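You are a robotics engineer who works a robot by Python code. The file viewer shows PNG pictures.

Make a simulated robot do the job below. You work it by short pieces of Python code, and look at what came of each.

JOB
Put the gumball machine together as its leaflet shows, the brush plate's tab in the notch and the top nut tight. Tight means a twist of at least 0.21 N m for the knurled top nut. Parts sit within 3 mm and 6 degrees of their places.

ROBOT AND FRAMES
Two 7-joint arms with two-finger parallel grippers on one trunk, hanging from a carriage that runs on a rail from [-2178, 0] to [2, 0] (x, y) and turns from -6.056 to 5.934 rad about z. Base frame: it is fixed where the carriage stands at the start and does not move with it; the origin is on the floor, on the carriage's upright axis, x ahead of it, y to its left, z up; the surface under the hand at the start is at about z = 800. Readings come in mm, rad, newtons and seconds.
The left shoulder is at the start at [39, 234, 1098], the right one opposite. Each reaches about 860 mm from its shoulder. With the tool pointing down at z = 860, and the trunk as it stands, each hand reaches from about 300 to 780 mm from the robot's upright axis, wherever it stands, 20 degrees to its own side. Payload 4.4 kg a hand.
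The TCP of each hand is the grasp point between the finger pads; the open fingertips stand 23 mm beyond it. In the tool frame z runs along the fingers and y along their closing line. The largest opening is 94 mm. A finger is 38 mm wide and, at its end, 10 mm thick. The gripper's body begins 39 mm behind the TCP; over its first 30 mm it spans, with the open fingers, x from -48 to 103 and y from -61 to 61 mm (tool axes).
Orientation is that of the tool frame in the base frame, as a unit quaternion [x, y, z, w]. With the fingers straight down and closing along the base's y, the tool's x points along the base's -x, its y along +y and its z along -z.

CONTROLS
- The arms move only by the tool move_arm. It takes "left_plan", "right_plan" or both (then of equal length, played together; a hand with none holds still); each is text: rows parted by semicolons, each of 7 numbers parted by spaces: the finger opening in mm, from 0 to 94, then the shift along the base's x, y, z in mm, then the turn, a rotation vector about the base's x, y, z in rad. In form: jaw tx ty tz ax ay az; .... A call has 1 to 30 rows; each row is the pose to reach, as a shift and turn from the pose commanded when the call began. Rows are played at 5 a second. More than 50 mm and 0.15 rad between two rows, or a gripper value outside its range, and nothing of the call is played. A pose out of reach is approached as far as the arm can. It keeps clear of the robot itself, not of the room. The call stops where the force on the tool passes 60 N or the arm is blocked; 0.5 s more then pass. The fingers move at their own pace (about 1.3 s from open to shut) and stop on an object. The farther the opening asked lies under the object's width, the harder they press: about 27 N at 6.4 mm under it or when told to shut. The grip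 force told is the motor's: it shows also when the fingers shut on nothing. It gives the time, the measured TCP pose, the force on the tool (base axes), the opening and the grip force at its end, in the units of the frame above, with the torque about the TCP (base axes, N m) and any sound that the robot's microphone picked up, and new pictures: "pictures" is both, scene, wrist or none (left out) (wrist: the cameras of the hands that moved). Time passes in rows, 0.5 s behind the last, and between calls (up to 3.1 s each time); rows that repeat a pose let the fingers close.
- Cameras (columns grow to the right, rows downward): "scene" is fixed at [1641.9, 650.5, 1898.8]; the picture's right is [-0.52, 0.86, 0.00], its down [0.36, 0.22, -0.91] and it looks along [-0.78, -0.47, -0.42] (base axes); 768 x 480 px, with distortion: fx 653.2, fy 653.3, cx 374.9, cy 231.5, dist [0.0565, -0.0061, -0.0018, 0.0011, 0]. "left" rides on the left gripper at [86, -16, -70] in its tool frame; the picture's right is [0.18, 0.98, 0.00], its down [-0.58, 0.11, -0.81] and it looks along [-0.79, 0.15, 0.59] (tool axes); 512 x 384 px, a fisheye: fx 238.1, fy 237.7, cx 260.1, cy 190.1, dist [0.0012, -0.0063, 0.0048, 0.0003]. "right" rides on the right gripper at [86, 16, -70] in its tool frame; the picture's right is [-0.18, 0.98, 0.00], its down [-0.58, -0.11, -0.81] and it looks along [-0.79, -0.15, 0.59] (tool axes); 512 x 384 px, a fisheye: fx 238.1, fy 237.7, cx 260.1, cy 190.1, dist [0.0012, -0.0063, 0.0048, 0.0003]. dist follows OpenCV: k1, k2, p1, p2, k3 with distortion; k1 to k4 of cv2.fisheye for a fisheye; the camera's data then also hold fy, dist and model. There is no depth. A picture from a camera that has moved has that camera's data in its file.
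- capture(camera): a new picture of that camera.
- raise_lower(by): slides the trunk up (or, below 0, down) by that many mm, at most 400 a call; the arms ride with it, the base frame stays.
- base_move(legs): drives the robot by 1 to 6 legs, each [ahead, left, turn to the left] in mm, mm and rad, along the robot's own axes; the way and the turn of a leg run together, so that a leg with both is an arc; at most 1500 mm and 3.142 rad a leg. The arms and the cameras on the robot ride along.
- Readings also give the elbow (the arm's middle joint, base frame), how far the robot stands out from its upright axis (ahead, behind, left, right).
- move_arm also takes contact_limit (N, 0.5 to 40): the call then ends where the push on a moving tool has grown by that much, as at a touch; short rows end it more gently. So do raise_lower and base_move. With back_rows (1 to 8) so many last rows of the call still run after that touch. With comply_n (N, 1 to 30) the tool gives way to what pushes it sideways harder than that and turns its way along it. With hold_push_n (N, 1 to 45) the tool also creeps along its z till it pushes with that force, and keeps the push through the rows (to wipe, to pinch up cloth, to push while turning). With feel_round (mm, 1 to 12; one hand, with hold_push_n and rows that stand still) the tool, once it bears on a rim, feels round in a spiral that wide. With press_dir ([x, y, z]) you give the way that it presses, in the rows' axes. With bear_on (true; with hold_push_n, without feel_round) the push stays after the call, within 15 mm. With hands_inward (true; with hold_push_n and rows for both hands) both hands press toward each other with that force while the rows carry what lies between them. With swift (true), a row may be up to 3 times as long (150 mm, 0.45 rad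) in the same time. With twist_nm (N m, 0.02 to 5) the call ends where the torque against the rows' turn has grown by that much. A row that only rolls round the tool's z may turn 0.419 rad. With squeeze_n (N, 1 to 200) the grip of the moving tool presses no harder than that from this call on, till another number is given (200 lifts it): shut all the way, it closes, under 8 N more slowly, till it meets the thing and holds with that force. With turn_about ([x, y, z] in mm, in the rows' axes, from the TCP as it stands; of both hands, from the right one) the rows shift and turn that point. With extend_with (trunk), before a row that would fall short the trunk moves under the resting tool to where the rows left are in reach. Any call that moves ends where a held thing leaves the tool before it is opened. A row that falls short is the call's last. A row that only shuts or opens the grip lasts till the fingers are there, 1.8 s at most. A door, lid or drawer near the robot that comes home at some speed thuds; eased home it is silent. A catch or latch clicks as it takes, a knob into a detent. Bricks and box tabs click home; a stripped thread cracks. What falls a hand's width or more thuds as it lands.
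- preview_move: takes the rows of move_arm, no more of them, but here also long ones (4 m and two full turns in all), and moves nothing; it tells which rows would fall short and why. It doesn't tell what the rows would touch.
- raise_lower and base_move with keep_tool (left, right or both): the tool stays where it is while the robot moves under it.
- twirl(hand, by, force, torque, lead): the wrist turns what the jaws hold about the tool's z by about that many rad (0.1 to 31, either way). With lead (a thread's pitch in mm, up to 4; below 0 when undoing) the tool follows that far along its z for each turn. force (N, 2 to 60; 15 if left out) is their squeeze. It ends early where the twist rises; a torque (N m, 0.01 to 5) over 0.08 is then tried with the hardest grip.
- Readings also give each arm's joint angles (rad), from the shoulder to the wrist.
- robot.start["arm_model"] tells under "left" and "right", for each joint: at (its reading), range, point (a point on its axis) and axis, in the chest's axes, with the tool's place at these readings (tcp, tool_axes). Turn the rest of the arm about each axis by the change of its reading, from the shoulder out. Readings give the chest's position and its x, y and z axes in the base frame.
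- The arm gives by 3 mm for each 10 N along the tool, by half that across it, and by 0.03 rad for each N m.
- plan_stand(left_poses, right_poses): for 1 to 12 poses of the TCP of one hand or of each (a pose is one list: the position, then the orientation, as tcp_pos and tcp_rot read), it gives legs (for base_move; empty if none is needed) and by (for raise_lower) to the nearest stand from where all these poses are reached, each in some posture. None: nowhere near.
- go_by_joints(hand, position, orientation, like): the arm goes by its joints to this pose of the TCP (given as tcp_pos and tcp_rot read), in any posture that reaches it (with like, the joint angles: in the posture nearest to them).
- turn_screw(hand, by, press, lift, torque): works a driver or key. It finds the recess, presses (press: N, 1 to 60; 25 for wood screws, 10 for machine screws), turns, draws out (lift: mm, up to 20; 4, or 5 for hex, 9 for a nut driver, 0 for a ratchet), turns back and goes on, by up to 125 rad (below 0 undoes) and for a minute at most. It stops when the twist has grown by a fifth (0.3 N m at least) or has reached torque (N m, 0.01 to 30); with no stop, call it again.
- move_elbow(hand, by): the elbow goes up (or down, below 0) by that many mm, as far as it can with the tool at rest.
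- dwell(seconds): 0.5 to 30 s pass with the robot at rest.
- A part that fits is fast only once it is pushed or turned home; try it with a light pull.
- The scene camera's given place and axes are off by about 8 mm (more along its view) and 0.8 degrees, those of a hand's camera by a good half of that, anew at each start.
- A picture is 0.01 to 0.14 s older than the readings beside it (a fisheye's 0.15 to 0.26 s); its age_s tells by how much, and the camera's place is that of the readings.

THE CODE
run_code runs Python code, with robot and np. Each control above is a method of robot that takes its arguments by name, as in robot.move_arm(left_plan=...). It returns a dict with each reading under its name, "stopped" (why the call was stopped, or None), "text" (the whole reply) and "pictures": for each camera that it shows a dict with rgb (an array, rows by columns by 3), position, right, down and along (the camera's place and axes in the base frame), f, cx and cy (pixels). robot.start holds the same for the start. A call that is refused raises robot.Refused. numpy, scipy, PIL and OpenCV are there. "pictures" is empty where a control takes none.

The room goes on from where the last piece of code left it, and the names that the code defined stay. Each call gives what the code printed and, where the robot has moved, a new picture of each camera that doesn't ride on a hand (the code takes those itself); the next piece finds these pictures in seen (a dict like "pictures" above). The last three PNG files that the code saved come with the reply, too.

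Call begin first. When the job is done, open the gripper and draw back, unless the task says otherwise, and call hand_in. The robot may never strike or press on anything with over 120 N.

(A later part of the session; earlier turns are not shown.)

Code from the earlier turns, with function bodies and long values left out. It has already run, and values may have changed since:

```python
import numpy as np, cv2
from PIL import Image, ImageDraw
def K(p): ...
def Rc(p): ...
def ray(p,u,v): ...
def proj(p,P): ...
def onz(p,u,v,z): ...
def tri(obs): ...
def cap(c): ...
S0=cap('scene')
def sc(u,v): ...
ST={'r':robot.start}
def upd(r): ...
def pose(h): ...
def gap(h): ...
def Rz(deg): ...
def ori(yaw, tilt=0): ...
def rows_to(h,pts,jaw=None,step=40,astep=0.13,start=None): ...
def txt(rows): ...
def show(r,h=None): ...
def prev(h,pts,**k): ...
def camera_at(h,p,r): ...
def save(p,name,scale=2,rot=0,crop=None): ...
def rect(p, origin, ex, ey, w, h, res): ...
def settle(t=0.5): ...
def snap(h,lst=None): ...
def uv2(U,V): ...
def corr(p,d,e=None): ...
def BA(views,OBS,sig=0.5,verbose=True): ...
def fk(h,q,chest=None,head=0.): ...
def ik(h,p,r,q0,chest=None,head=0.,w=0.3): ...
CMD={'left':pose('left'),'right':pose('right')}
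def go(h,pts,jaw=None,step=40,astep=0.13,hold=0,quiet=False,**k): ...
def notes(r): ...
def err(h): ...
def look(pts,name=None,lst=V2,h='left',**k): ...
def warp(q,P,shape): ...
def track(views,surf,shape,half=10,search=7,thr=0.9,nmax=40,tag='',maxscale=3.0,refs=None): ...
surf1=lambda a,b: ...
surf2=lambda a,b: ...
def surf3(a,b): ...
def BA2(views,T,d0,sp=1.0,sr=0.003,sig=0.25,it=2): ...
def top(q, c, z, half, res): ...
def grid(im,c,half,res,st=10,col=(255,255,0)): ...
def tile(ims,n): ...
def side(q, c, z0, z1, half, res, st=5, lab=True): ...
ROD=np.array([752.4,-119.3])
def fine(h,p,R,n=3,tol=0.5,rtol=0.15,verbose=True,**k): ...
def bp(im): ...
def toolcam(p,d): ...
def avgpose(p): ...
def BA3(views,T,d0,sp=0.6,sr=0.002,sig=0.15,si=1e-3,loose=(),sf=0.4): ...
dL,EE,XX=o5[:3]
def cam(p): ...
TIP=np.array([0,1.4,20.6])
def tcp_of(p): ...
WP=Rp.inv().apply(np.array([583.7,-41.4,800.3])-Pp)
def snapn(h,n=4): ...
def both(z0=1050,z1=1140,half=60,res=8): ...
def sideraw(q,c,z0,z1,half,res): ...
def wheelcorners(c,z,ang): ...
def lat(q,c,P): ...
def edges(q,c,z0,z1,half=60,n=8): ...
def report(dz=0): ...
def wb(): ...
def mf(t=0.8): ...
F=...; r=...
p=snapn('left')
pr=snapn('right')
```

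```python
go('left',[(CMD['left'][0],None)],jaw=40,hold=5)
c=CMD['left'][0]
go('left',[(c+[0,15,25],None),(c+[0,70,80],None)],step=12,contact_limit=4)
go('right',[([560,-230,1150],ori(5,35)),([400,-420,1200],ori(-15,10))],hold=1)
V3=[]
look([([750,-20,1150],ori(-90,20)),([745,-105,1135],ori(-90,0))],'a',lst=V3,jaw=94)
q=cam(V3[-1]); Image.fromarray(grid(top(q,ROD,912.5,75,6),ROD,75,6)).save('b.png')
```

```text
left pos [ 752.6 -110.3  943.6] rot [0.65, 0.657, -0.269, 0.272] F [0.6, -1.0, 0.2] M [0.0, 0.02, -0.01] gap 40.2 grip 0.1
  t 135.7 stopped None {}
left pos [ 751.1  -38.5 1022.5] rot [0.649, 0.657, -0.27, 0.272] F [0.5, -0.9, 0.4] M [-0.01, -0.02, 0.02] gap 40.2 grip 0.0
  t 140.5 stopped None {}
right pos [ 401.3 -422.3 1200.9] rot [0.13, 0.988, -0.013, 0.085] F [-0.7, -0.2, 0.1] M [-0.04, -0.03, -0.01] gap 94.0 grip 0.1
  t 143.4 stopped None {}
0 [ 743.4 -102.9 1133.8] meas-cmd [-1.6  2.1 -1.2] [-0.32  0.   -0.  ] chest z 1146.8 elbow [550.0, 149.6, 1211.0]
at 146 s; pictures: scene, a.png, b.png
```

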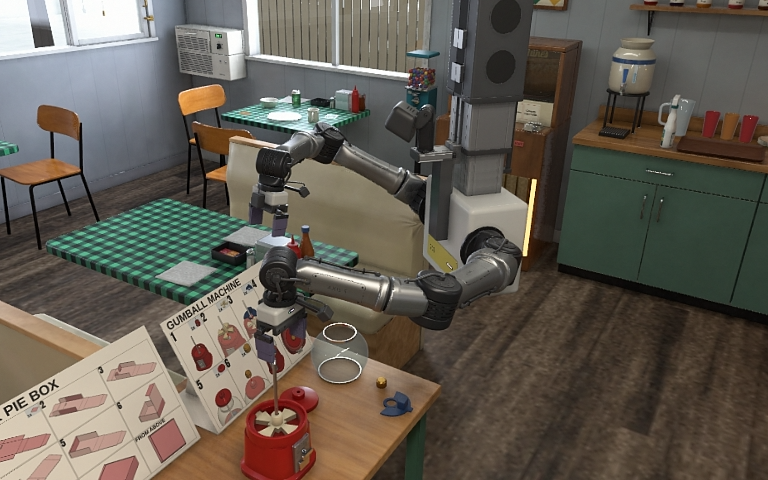

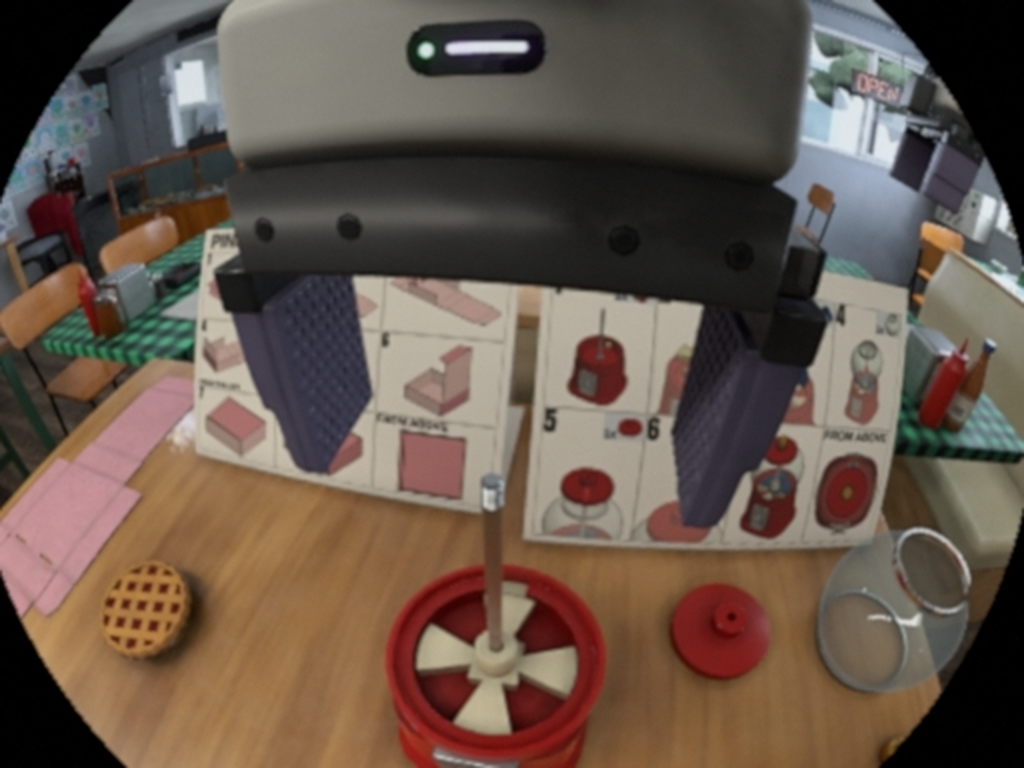

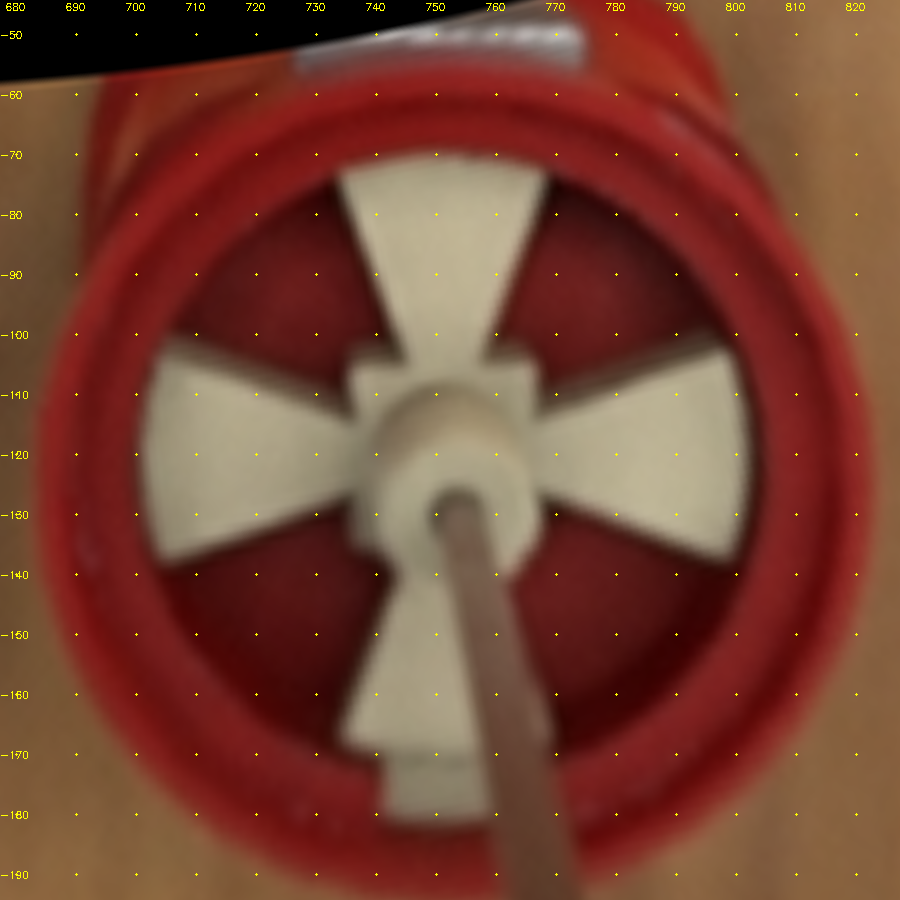

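```python
go('left',[([640,-20,1140],ori(-90,0)),([470,0,1000],ori(-90,0))],hold=0)
look([([455,-20,900],ori(-90,-5))],'a',lst=V3)
look([([450,10,880],ori(-60,15)),([455,20,875],ori(-45,15))],None,lst=V3)
look([([440,30,880],ori(-90,22))],None,lst=V3)
BP=np.array([437.5,-5.])
qs=[cam(V3[i]) for i in (1,2,3)]
Image.fromarray(tile([grid(top(q,BP+[0,20],804,58,4),BP+[0,20],58,4) for q in qs]+[grid(top(q,BP+[0,20],824,58,4),BP+[0,20],58,4) for q in qs],3)).save('b.png')
```

```text
left pos [469.2   3.7 997.9] rot [0.707, 0.707, -0.001, 0.002] F [-0.1, -0.5, 0.1] M [-0.06, 0.0, -0.02] gap 93.9 grip 0.0
  t 148.7 stopped None {}
1 [454.8 -17.3 900.1] meas-cmd [-0.2  2.7  0.1] [-0.38  0.07  0.25] chest z 1146.3 elbow [533.4, 284.3, 1118.8]
2 [453.5  20.1 874.8] meas-cmd [-1.5  0.1 -0.2] [-0.01 -0.04 -0.06] chest z 1146.3 elbow [491.2, 361.0, 1104.8]
3 [438.7  29.5 878.7] meas-cmd [-1.3 -0.5 -1.3] [-0.02 -0.1   0.35] chest z 1146.3 elbow [462.4, 404.8, 1121.9]
at 156 s; pictures: scene, a.png, b.png
```

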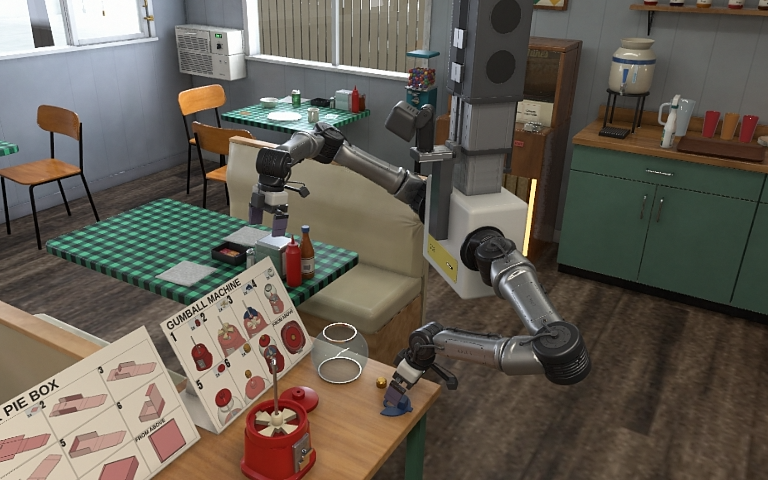

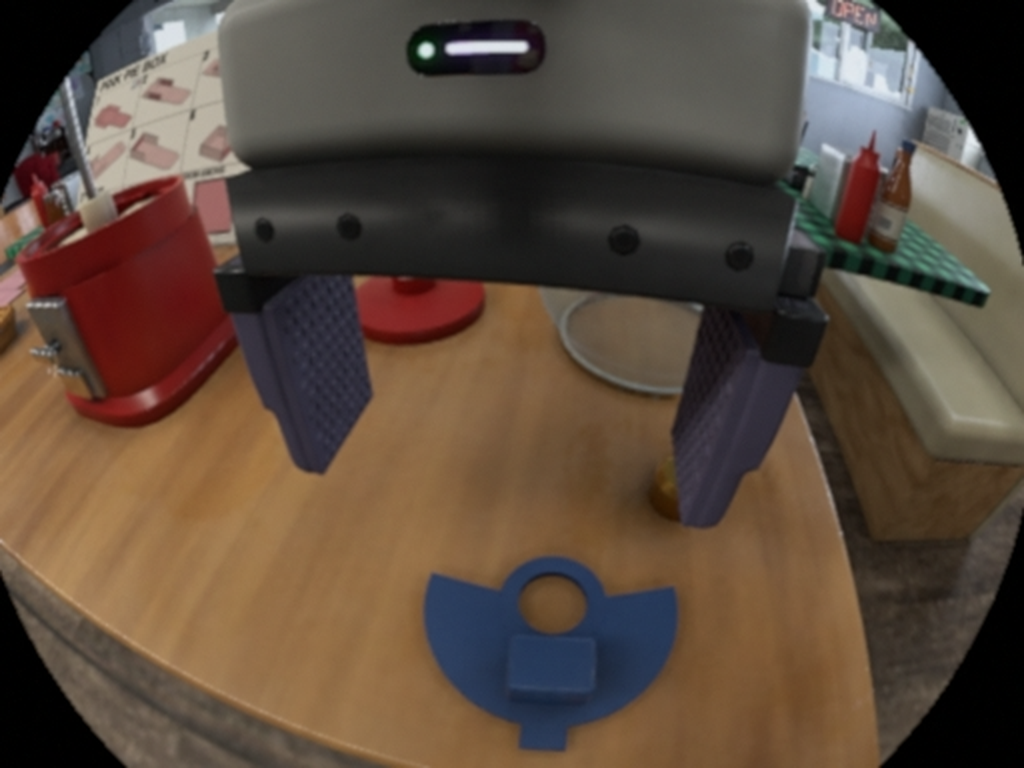

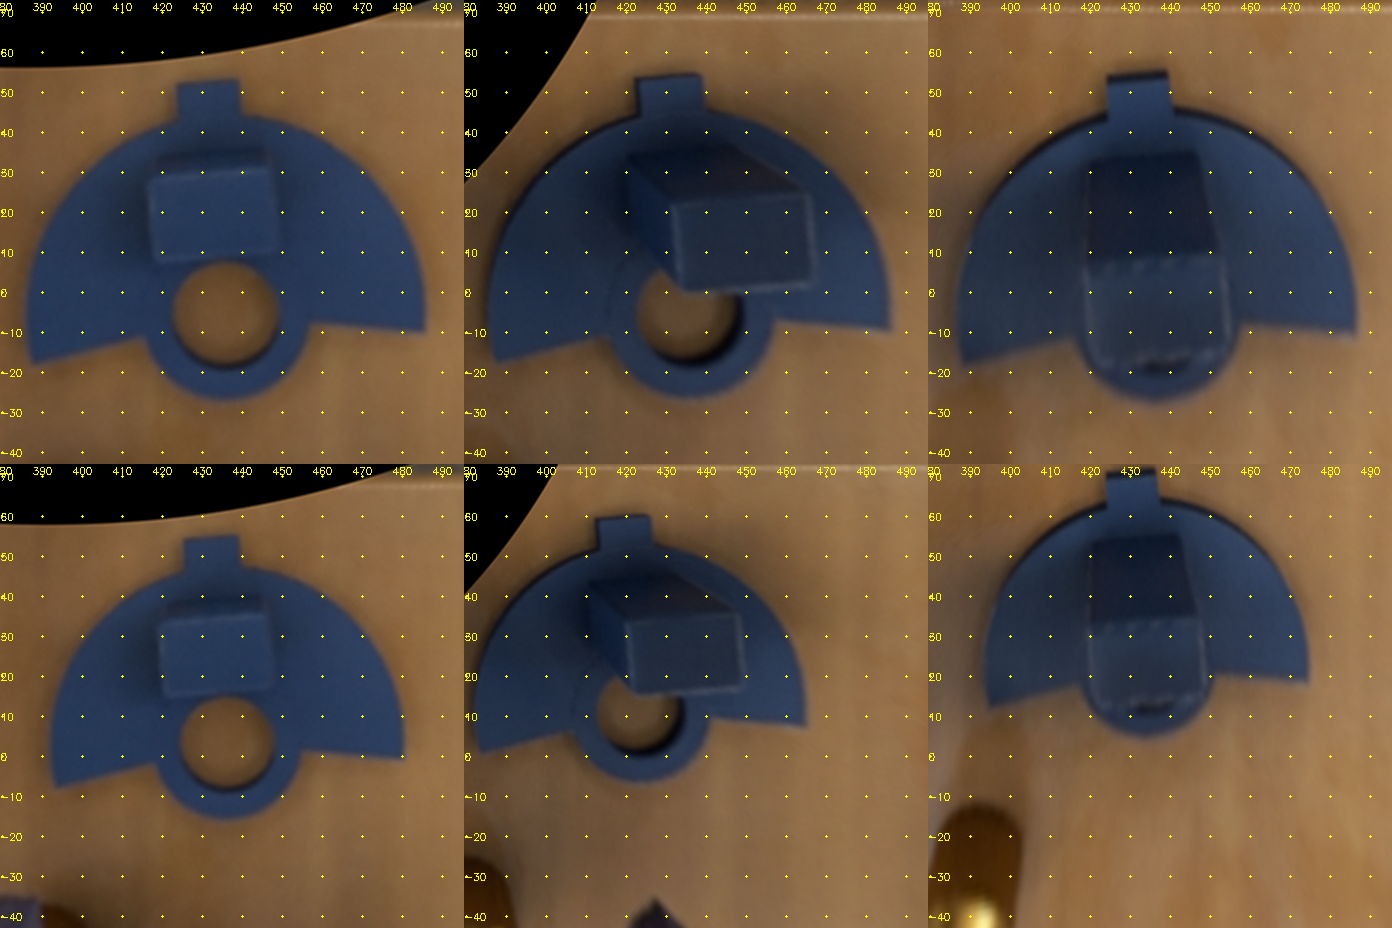

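```python
BP=np.array([436.2,-5.3]); ab=94.7
ub=np.array([np.cos(np.radians(ab)),np.sin(np.radians(ab))])
Rb=ori(ab-180,24); gB=TIP+[3,0,0]
Pb=np.array([*(BP+31*ub),816.5])-Rb.apply(gB); print(Pb)
go('left',[(Pb+[0,0,30],Rb)],jaw=44,hold=3); print(err('left'))
r=go('left',[(Pb+[1,0,0.5],Rb)],step=8,hold=2,contact_limit=4); settle(); print(err('left'))
p=snapn('left'); save(p,'a',2,180); print(tcp_of(p)[0])
q=toolcam(p,dL)
im=np.ascontiguousarray(rect(q,[13,45,-5],[0,-1,0],[0,0,1],90,50,10))
for y in range(-45,45,5):
    for z in range(0,45,5): cv2.circle(im,((45-y)*10,(z+5)*10),1,(255,255,0),-1)
    if y%10==0: cv2.putText(im,str(y),((45-y)*10-10,12),0,0.4,(255,255,0))
Image.fromarray(np.clip(im*1.8,0,255).astype(np.uint8)).save('b.png')
```

```text
[431.8   31.1  836.54]
left pos [429.7  32.3 865.7] rot [0.661, 0.721, -0.142, 0.153] F [0.0, -0.2, -0.5] M [-0.02, 0.02, 0.04] gap 58.9 grip 0.1
  t 157.5 stopped None {}
(array([-2.1 ,  1.2 , -0.84]), array([-0.1 ,  0.13,  0.24]))
left pos [431.3  31.2 836.1] rot [0.661, 0.721, -0.143, 0.154] F [-0.5, -0.4, -0.1] M [0.0, 0.01, 0.04] gap 43.7 grip 0.0
  t 159.3 stopped None {}
(array([-1.6 ,  0.1 , -0.84]), array([-0.26,  0.13,  0.24]))
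[431.38  31.86 836.19]
at 160 s; pictures: scene, a.png, b.png
```

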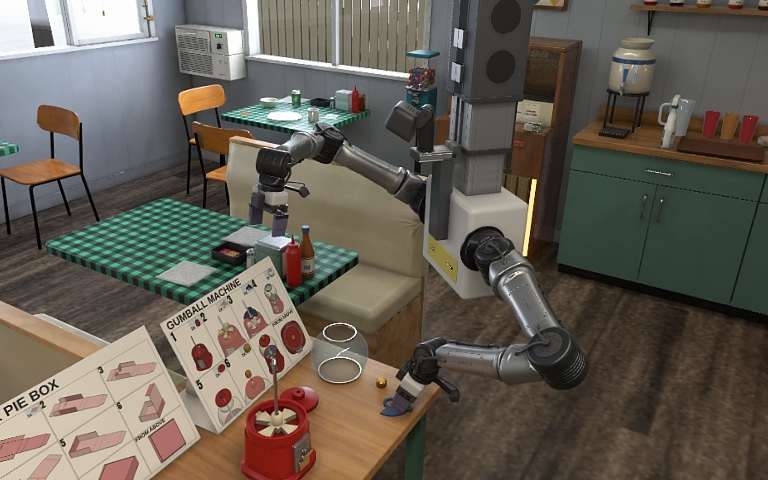

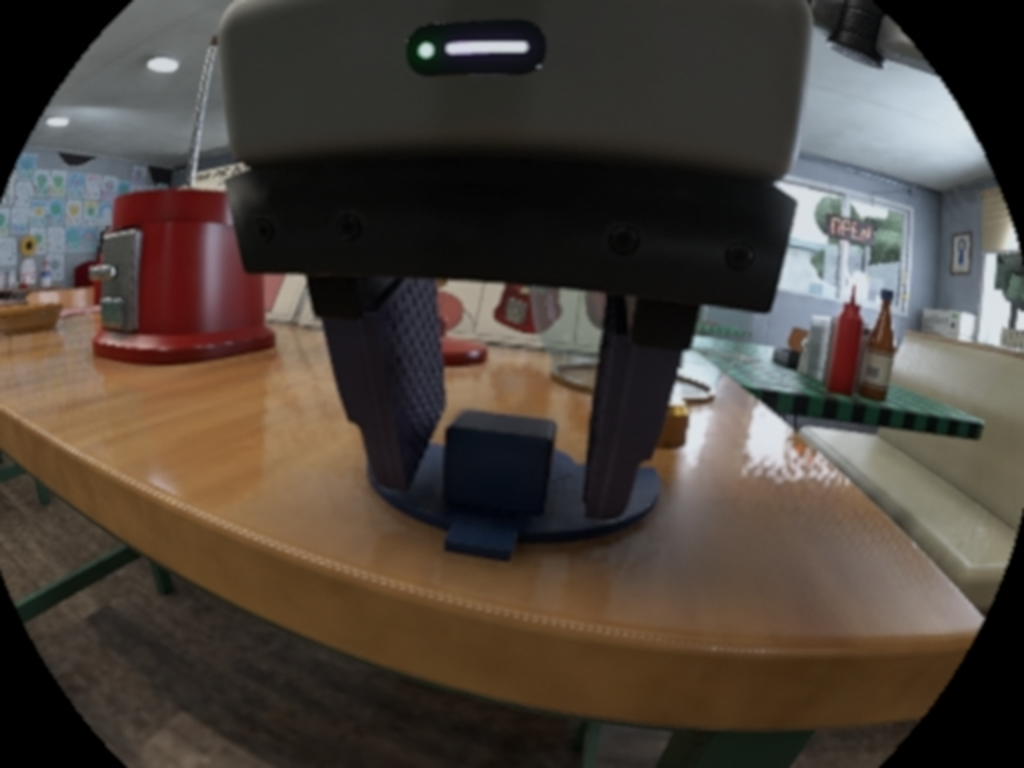

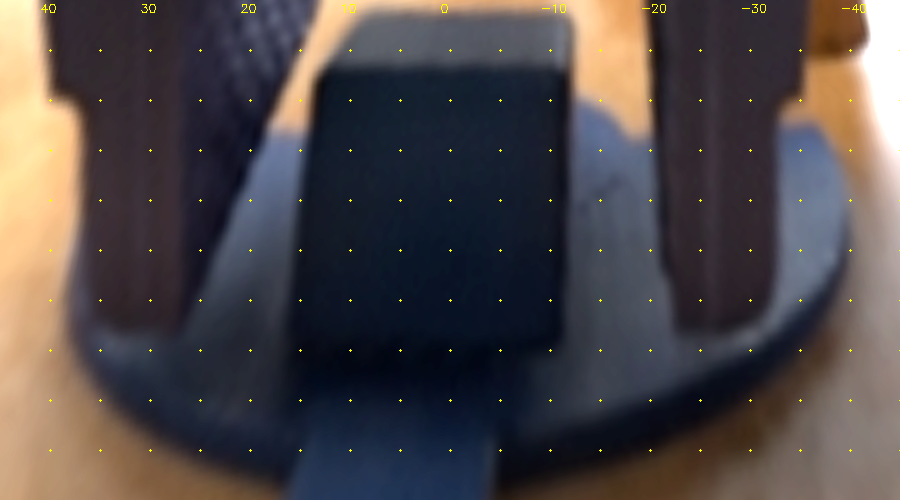

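```python
pa=p
r=go('left',[(CMD['left'][0],None)],jaw=0,squeeze_n=25,hold=7); settle()
pb=snapn('left'); Pp,Rp=tcp_of(pb); Pp=(Pp+tcp_of(pa)[0])/2; Rcb=CMD['left'][1]
r=go('left',[(CMD['left'][0]+[0,0,40],None)],step=15,hold=2); settle()
pc_=snapn('left'); save(pc_,'a',2,180)
def crop(p,box=(150,90,360,200),s=5,g=1.6):
    return np.clip(np.array(Image.fromarray(p['rgb']).crop(box).resize(((box[2]-box[0])*s,(box[3]-box[1])*s),Image.BICUBIC).rotate(180))*g,0,255).astype(np.uint8)
Image.fromarray(tile([crop(x,(170,90,350,190),4) for x in (pa,pb,pc_)],1)).save('b.png')
```

```text
left pos [431.3  31.2 836.2] rot [0.661, 0.721, -0.142, 0.153] F [0.6, 0.2, 0.5] M [0.03, -0.02, 0.01] gap 27.0 grip 26.9
  t 162.2 stopped None {}
left pos [432.4  31.9 874.8] rot [0.661, 0.72, -0.143, 0.154] F [0.8, -0.1, 0.4] M [-0.02, -0.01, -0.02] gap 27.0 grip 27.0
  t 163.8 stopped None {}
at 164 s; pictures: scene, a.png, b.png
```

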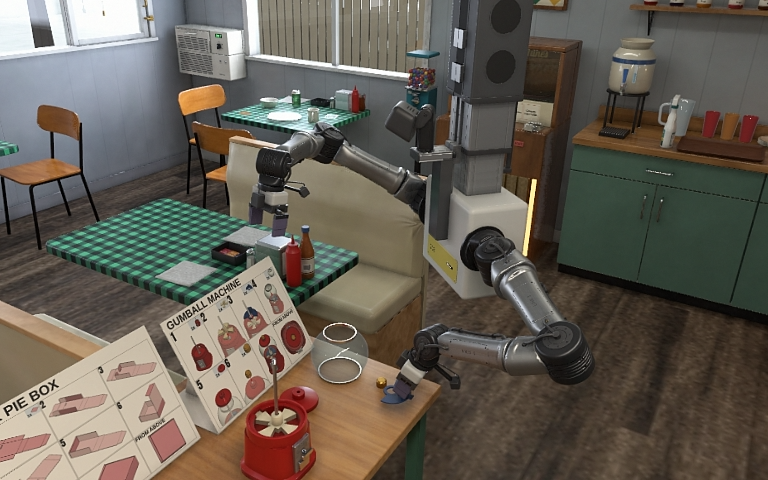

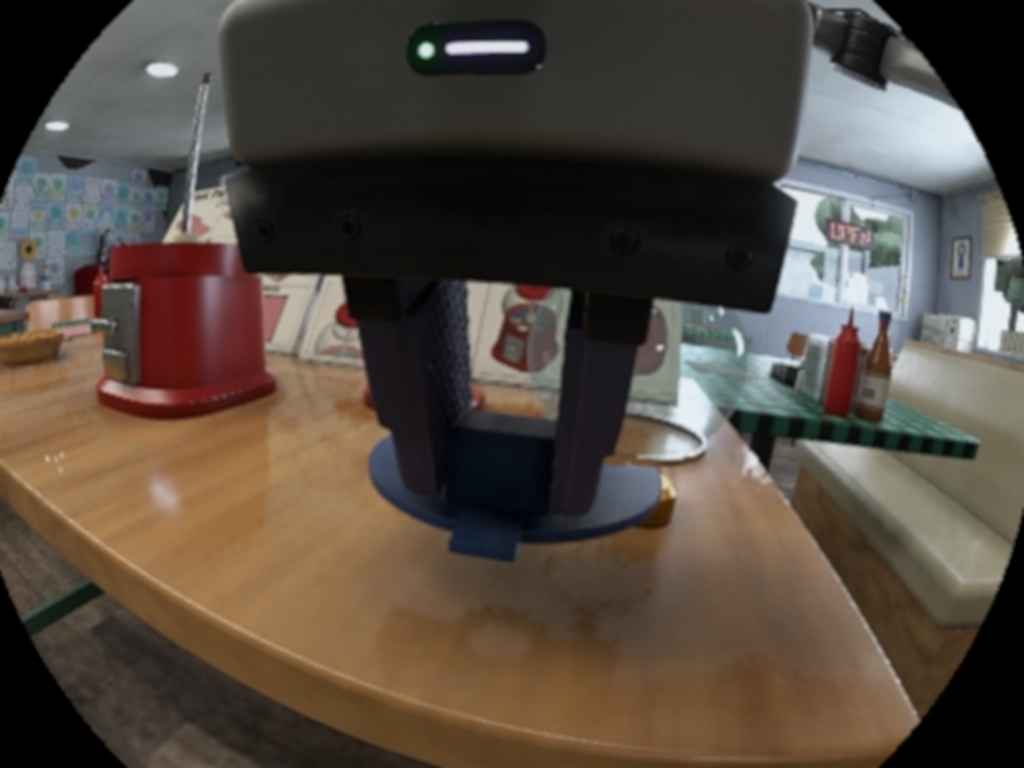

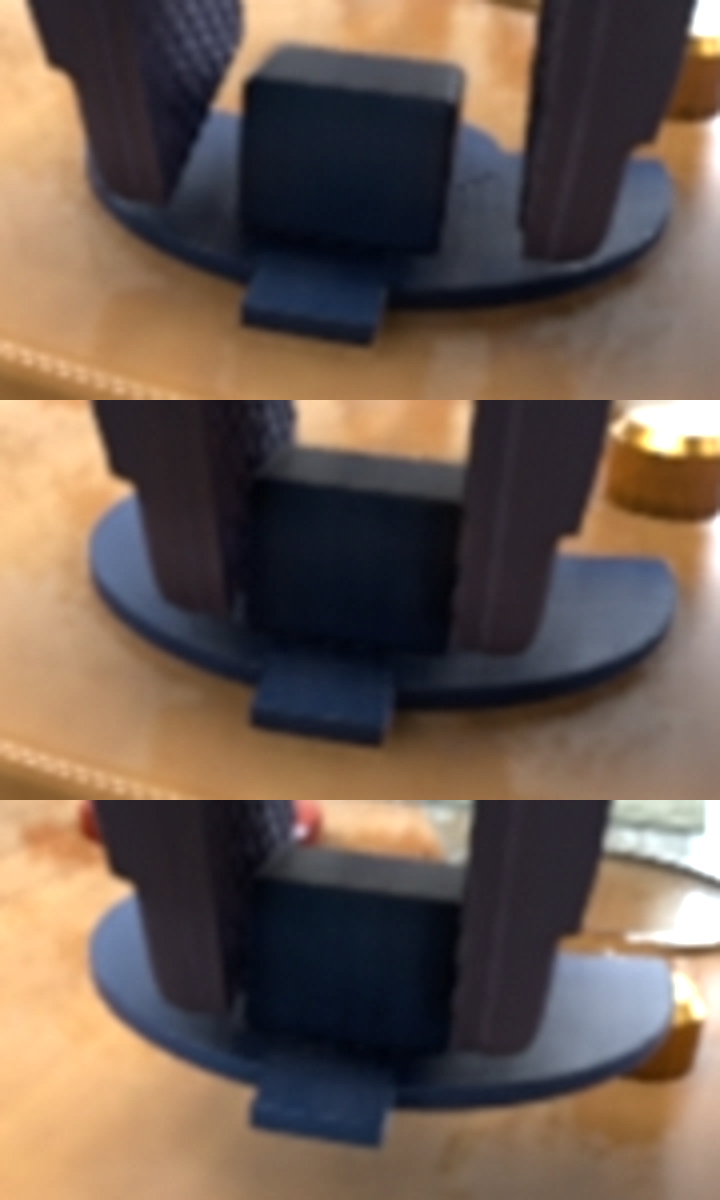

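```python
def plate_pts(P,R):
    a=np.radians(np.linspace(-100,100,41)); arc=np.c_[49.6*np.cos(a),49.6*np.sin(a),3+0*a]
    tab=np.array([[49,-8,3],[58.3,-8,3],[58.3,8,3],[49,8,3],[58.3,8,3],[58.3,8,0],[58.3,-8,0],[58.3,-8,3]])
    blk=np.array([[41,-14,3],[41,-14,25],[41,14,25],[41,14,3],[41,14,25],[21,14,25],[21,-14,25],[41,-14,25]])
    return [P+R.apply(x) for x in (arc,tab,blk)]
def overlay(q,polys,box=None,s=4,g=1.0,col=(255,255,0),rot=True):
    box=box or (0,0,512,384)
    im=np.clip(np.array(Image.fromarray(q['rgb']).crop(box).resize(((box[2]-box[0])*s,(box[3]-box[1])*s),Image.BICUBIC))*g,0,255).astype(np.uint8)
    for k,P in enumerate(polys):
        uv=(proj(q,P)-box[:2]+0.5)*s-0.5
        cv2.polylines(im,[np.round(uv*16).astype(np.int32)],False,col,1,cv2.LINE_AA,4)
    return im[::-1,::-1] if rot else im
BPt=Rp.inv().apply(np.array([*BP,800.8])-Pp); BRt=Rp.inv()*Rz(ab); print(BPt)
Image.fromarray(tile([overlay(toolcam(x,dL),plate_pts(BPt,BRt),(170,90,350,190),6,1.6) for x in (pa,pc_)],1)).save('a.png')
c=CMD['left'][0]
go('left',[([450,40,1000],None),([540,90,1120],Rz(45)*Rcb)],step=35,hold=1)
r=upd(robot.raise_lower(by=45)); notes(r)
r=upd(robot.base_move(legs=[[0,0,-0.21]])); notes(r); settle(); show(ST['r']); print(ST['r']['robot x, y, heading'],ST['r']['chest position'],ST['r']['left_joint angles'])
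CMD['left']=pose('left'); CMD['right']=pose('right')
```

```text
[-19.71   1.69  47.59]
  (cmd reset)
left pos [435.7  32.3 884.8] rot [0.661, 0.72, -0.142, 0.153] F [1.1, -0.3, -0.3] M [-0.02, -0.01, 0.02] gap 27.0 grip 26.4
  t 164.8 stopped None {}
  >> left hand out of reach, approached as far as the arm can: row 1 (row 1: joint 4 at its end (1 is at the shoulder); short by 21.0 mm and 0.0 rad)
left pos [433.  -61.2 929.6] rot [0.734, 0.646, -0.157, 0.136] F [-0.5, -0.4, -1.4] M [-0.02, -0.02, -0.02] gap 27.0 grip 27.1
right pos [ 305.2 -498.3 1246.1] rot [0.234, 0.968, -0.023, 0.083] F [-0.4, -0.8, -0.1] M [-0.01, 0.02, -0.03] gap 94.0 grip 0.1
  t 167.8 stopped None {}
[-2.1, -1.1, -0.915] [-1.2, 1.2, 1190.6] [1.299, 1.529, -1.772, 2.512, 1.044, -0.902, 0.316]
at 168 s; pictures: scene, a.png
```

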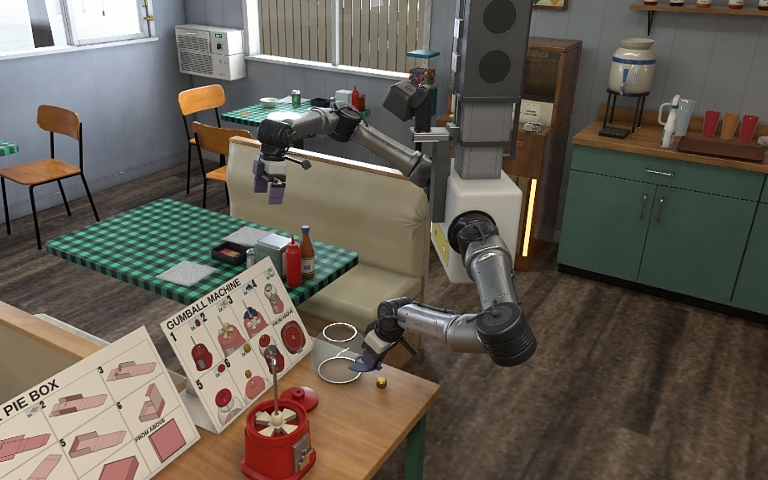

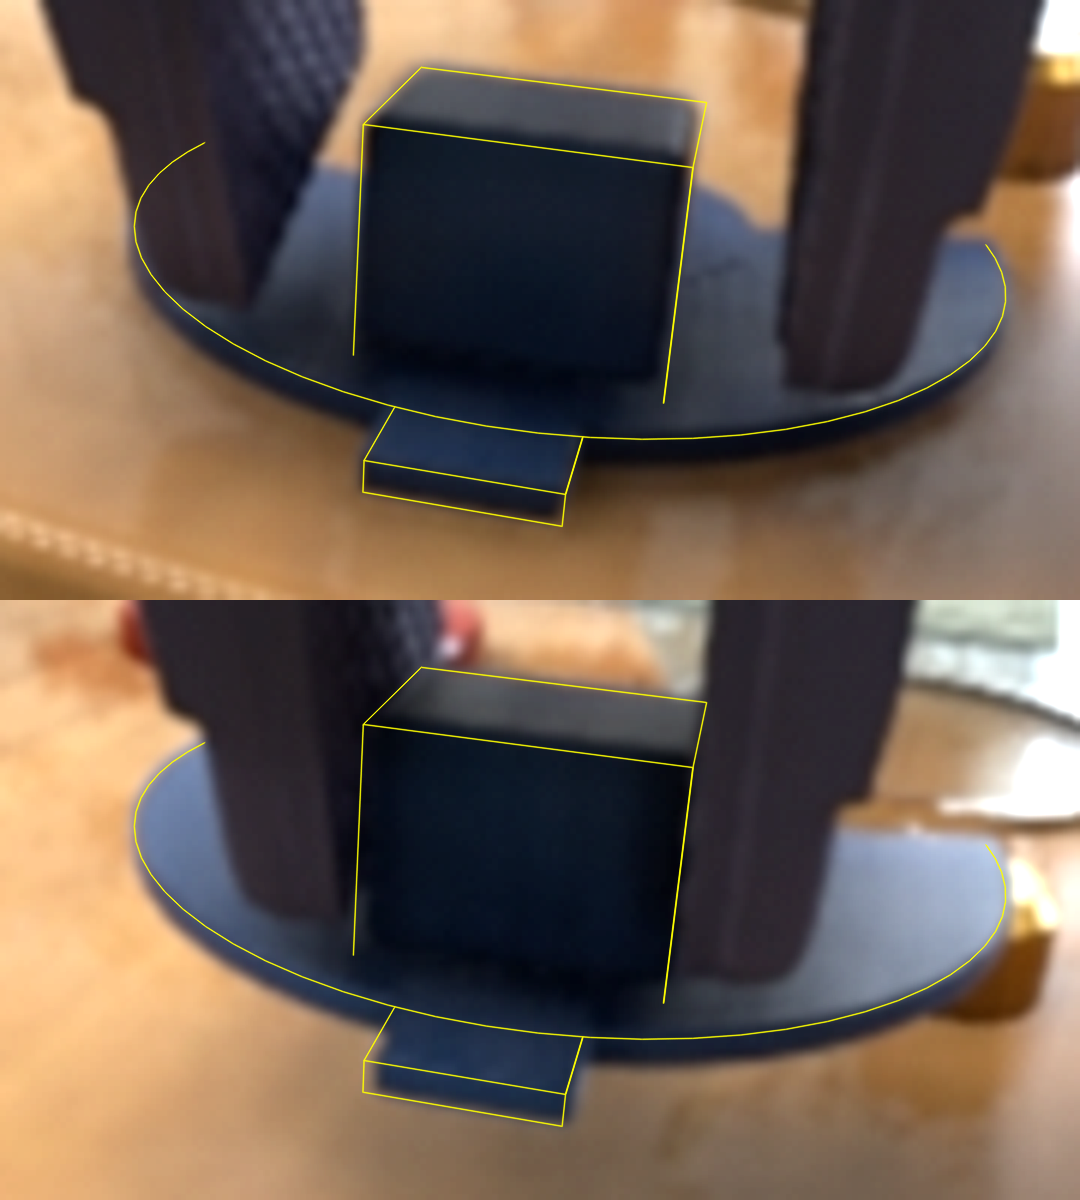

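```python
s=cap('scene')
Image.fromarray(np.hstack([np.array(Image.fromarray(x['rgb']).crop((295,305,425,425)).resize((650,600),Image.LANCZOS)) for x in (S0,s)])).save('b.png')
p=snap('left'); save(p,'a',2,180)
_go=go
def go(h,pts,check=True,**k):
    if check:
        t=robot.preview_move(**{h+'_plan':txt(rows_to(h,pts,start=CMD[h]))})['text']
        assert 'every row is in reach' in t,t
    r=_go(h,pts,**k)
    assert 'out of reach' not in r['text'],'fell short'
    return r
r=go('left',[([480,-45,945],None),([560,-30,1020],None)],step=20,hold=1)
```

```text
left pos [ 559.6  -29.5 1021.3] rot [0.734, 0.646, -0.158, 0.137] F [-0.4, -0.5, -0.8] M [0.0, 0.02, 0.0] gap 27.0 grip 26.9
  t 170.0 stopped None {}
at 170 s; pictures: scene, b.png, a.png
```

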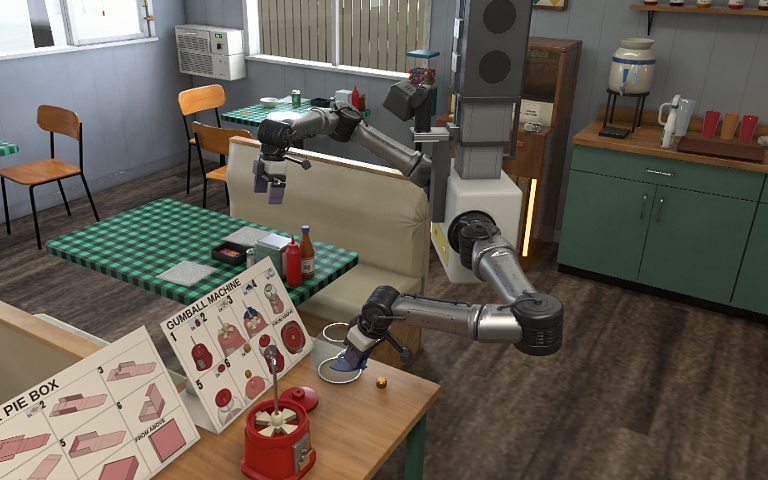

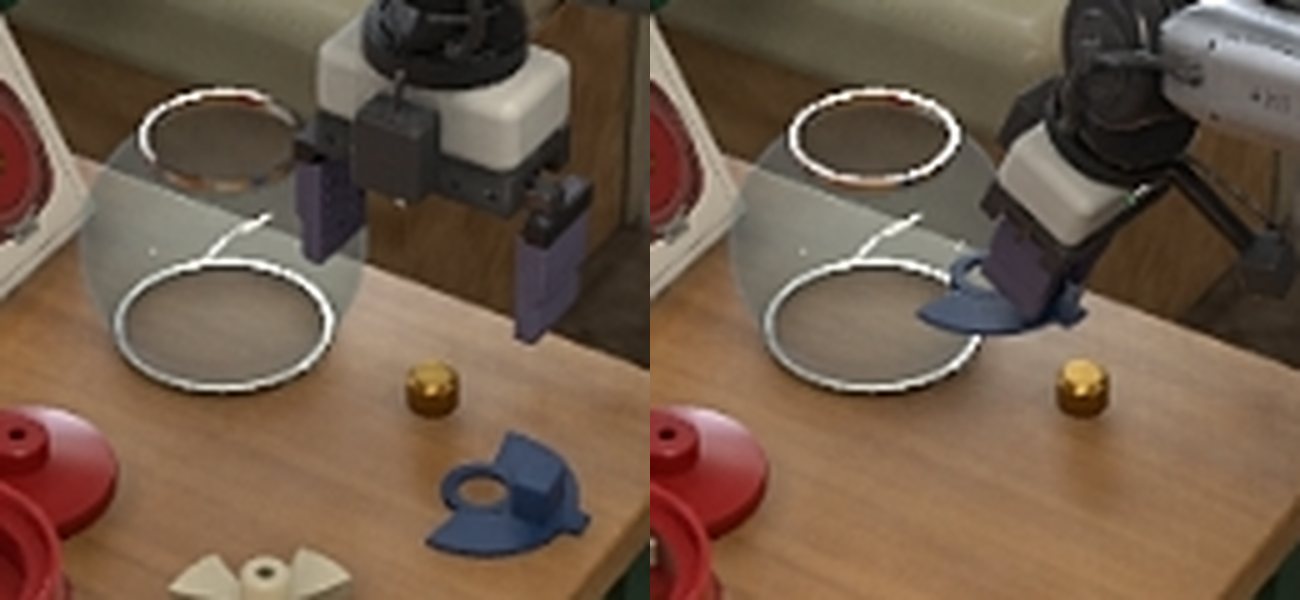

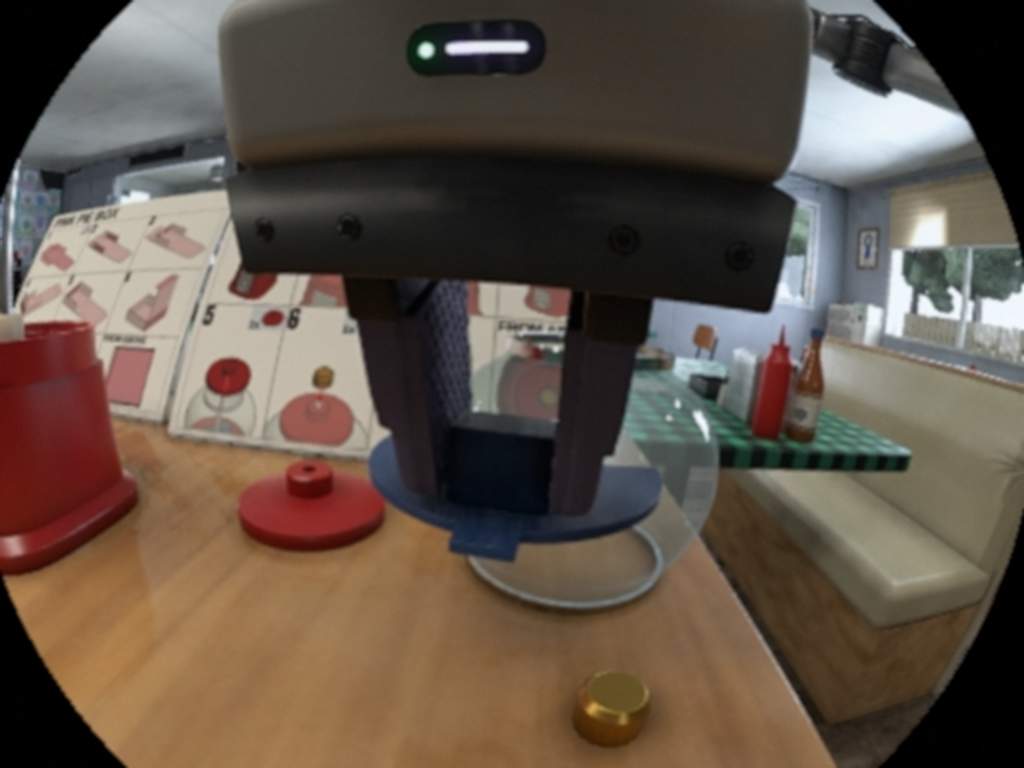

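```python
BPt=Rp.inv().apply(np.array([BP[0]-0.2,BP[1],800.8])-Pp); BRt=Rp.inv()*Rz(95.4)
def plate_pose(c,z,ang):
    R=Rz(ang)*BRt.inv(); return np.array([c[0],c[1],z])-R.apply(BPt),R
AX=np.array([752.2,-119.0])
path=[plate_pose((620,-60),1100,110),plate_pose((660,-70),1125,170),plate_pose((700,-90),1125,225)]
go('left',path,hold=1)
print(ST['r']['left_joint angles'],ST['r']['left_elbow'])
path=[plate_pose(AX,1115,269.3)]
prev('left',path+[plate_pose(AX,910,269.3)],start=CMD['left'])
go('left',path,hold=2); settle()
print(ST['r']['left_joint angles'],ST['r']['left_elbow'],ST['r']['chest position'])
def platenow():
    p=snapn('left'); P,R=tcp_of(p); c=P+R.apply(BPt); Rr=R*BRt
    print('plate centre',c,'tab angle %.2f'%np.degrees(np.arctan2(*Rr.apply([1,0,0])[1::-1])),'up',Rr.apply([0,0,1])*57.3); return p
p=platenow(); save(p,'a',2,180)
```

```text
left pos [ 673.7 -115.4 1160.4] rot [-0.372, 0.904, 0.077, 0.196] F [-0.7, 0.5, -0.4] M [0.01, -0.03, 0.01] gap 27.0 grip 26.9
  t 174.8 stopped None {}
[1.881, 1.1, -1.653, 1.691, 1.384, -2.009, 2.19] [577.1, 157.0, 1245.3]
every row is in reach
left pos [ 750.5 -156.  1150.3] rot [-0.684, 0.698, 0.147, 0.152] F [0.1, -0.5, -0.5] M [0.0, 0.01, 0.0] gap 27.0 grip 27.6
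  t 176.5 stopped None {}
[1.88, 0.81, -1.841, 1.002, 1.546, -2.016, 2.578] [573.0, 49.5, 1266.5] [-1.7, -0.6, 1190.3]
plate centre [ 750.31 -118.35 1115.53] tab angle -90.79 up [ 0.06 -0.34 57.3 ]
at 177 s; pictures: scene, a.png
```

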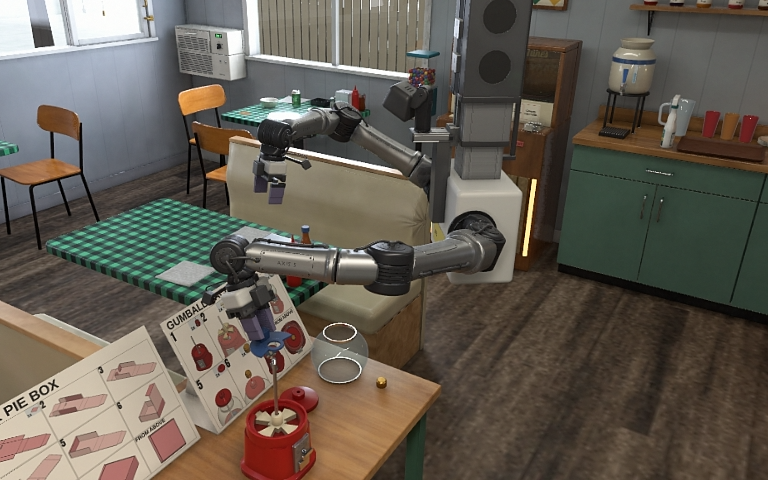

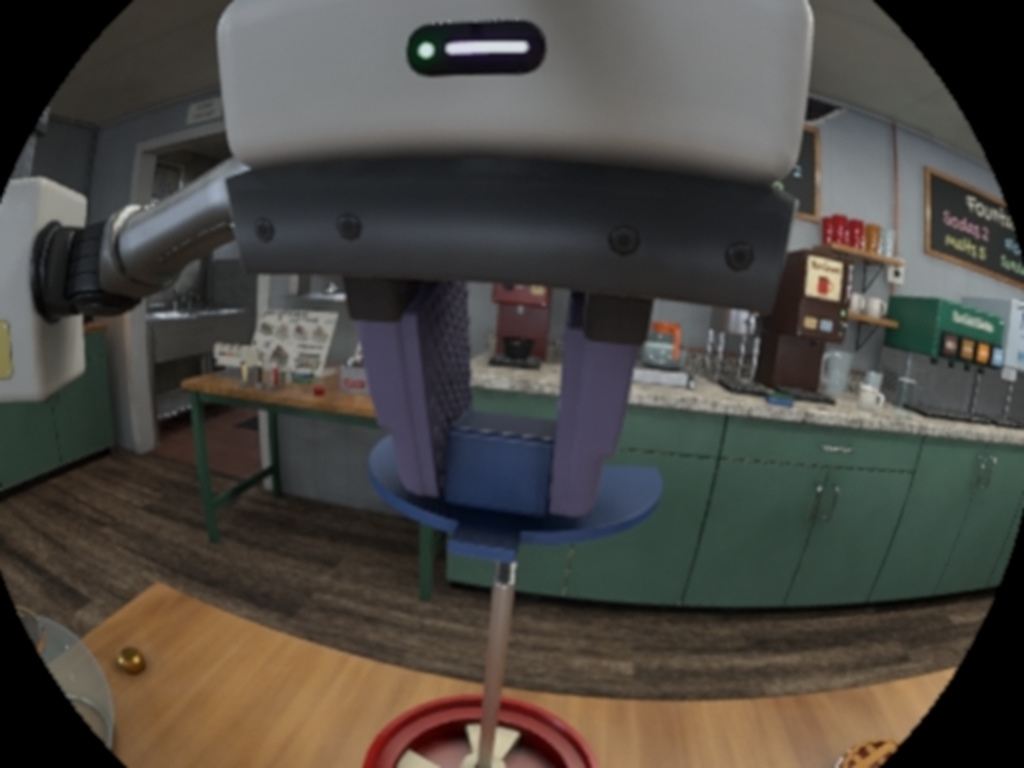

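```python
def armclear():
    P,R=pose('left'); W=P+R.apply([0,0,-162]); E=np.array(ST['r']['left_elbow']); T=np.array([*AX,1083.5])
    u=E-W; t=np.clip((T-W)@u/(u@u),0,1); return np.linalg.norm(W+t*u-T)
for dz,dx in ((-50,1.5),(-60,0),(-45,0)):
    r=go('left',[(CMD['left'][0]+[dx,0,dz],None)],step=5,hold=1,contact_limit=3,quiet=True)
    F=mf(); print(pose('left')[0],F,'forearm axis to rod tip',armclear(),ST['r']['left_elbow'])
    if r['stopped']: break
p=platenow(); save(p,'a',2,180)
def circ(c,z,r,a0=0,a1=360):
    a=np.radians(np.linspace(a0,a1,73)); return np.c_[c[0]+r*np.cos(a),c[1]+r*np.sin(a),z+0*a]
def notch(c,ang=-90.7):
    return [np.array([*c,0])+Rz(ang).apply(x) for x in (np.array([[50,-10,919],[60.5,-10,919],[60.5,10,919],[50,10,919]]),np.array([[50,-10,919],[50,-10,913],[50,10,913],[50,10,919]]))]
def bowl(c): return [circ(c,919,51.2),circ(c,928,61),circ(c,928,66),circ(c,938,12)]+notch(c)
Image.fromarray(overlay(cam(p),bowl(AX),(130,10,390,190),5,1.3)).save('b.png')
save(cap('scene'),'c',5,0,(190,250,410,480))
```

```text
[ 754.4 -156.  1100. ] [ 0.09  0.03 -0.65] forearm axis to rod tip 176.91076601029016 [572.3, 51.1, 1261.4]
[ 755.  -157.2 1040.1] [ 0.04 -0.04 -0.16] forearm axis to rod tip 128.52980630701975 [575.9, 45.2, 1232.1]
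[ 754.5 -157.4  995.4] [-0.14  0.02 -0.39] forearm axis to rod tip 95.84612392984502 [579.0, 44.1, 1213.6]
plate centre [ 753.64 -119.51  959.89] tab angle -90.85 up [ 0.07 -0.31 57.3 ]
at 187 s; pictures: scene, a.png, b.png, c.png
```

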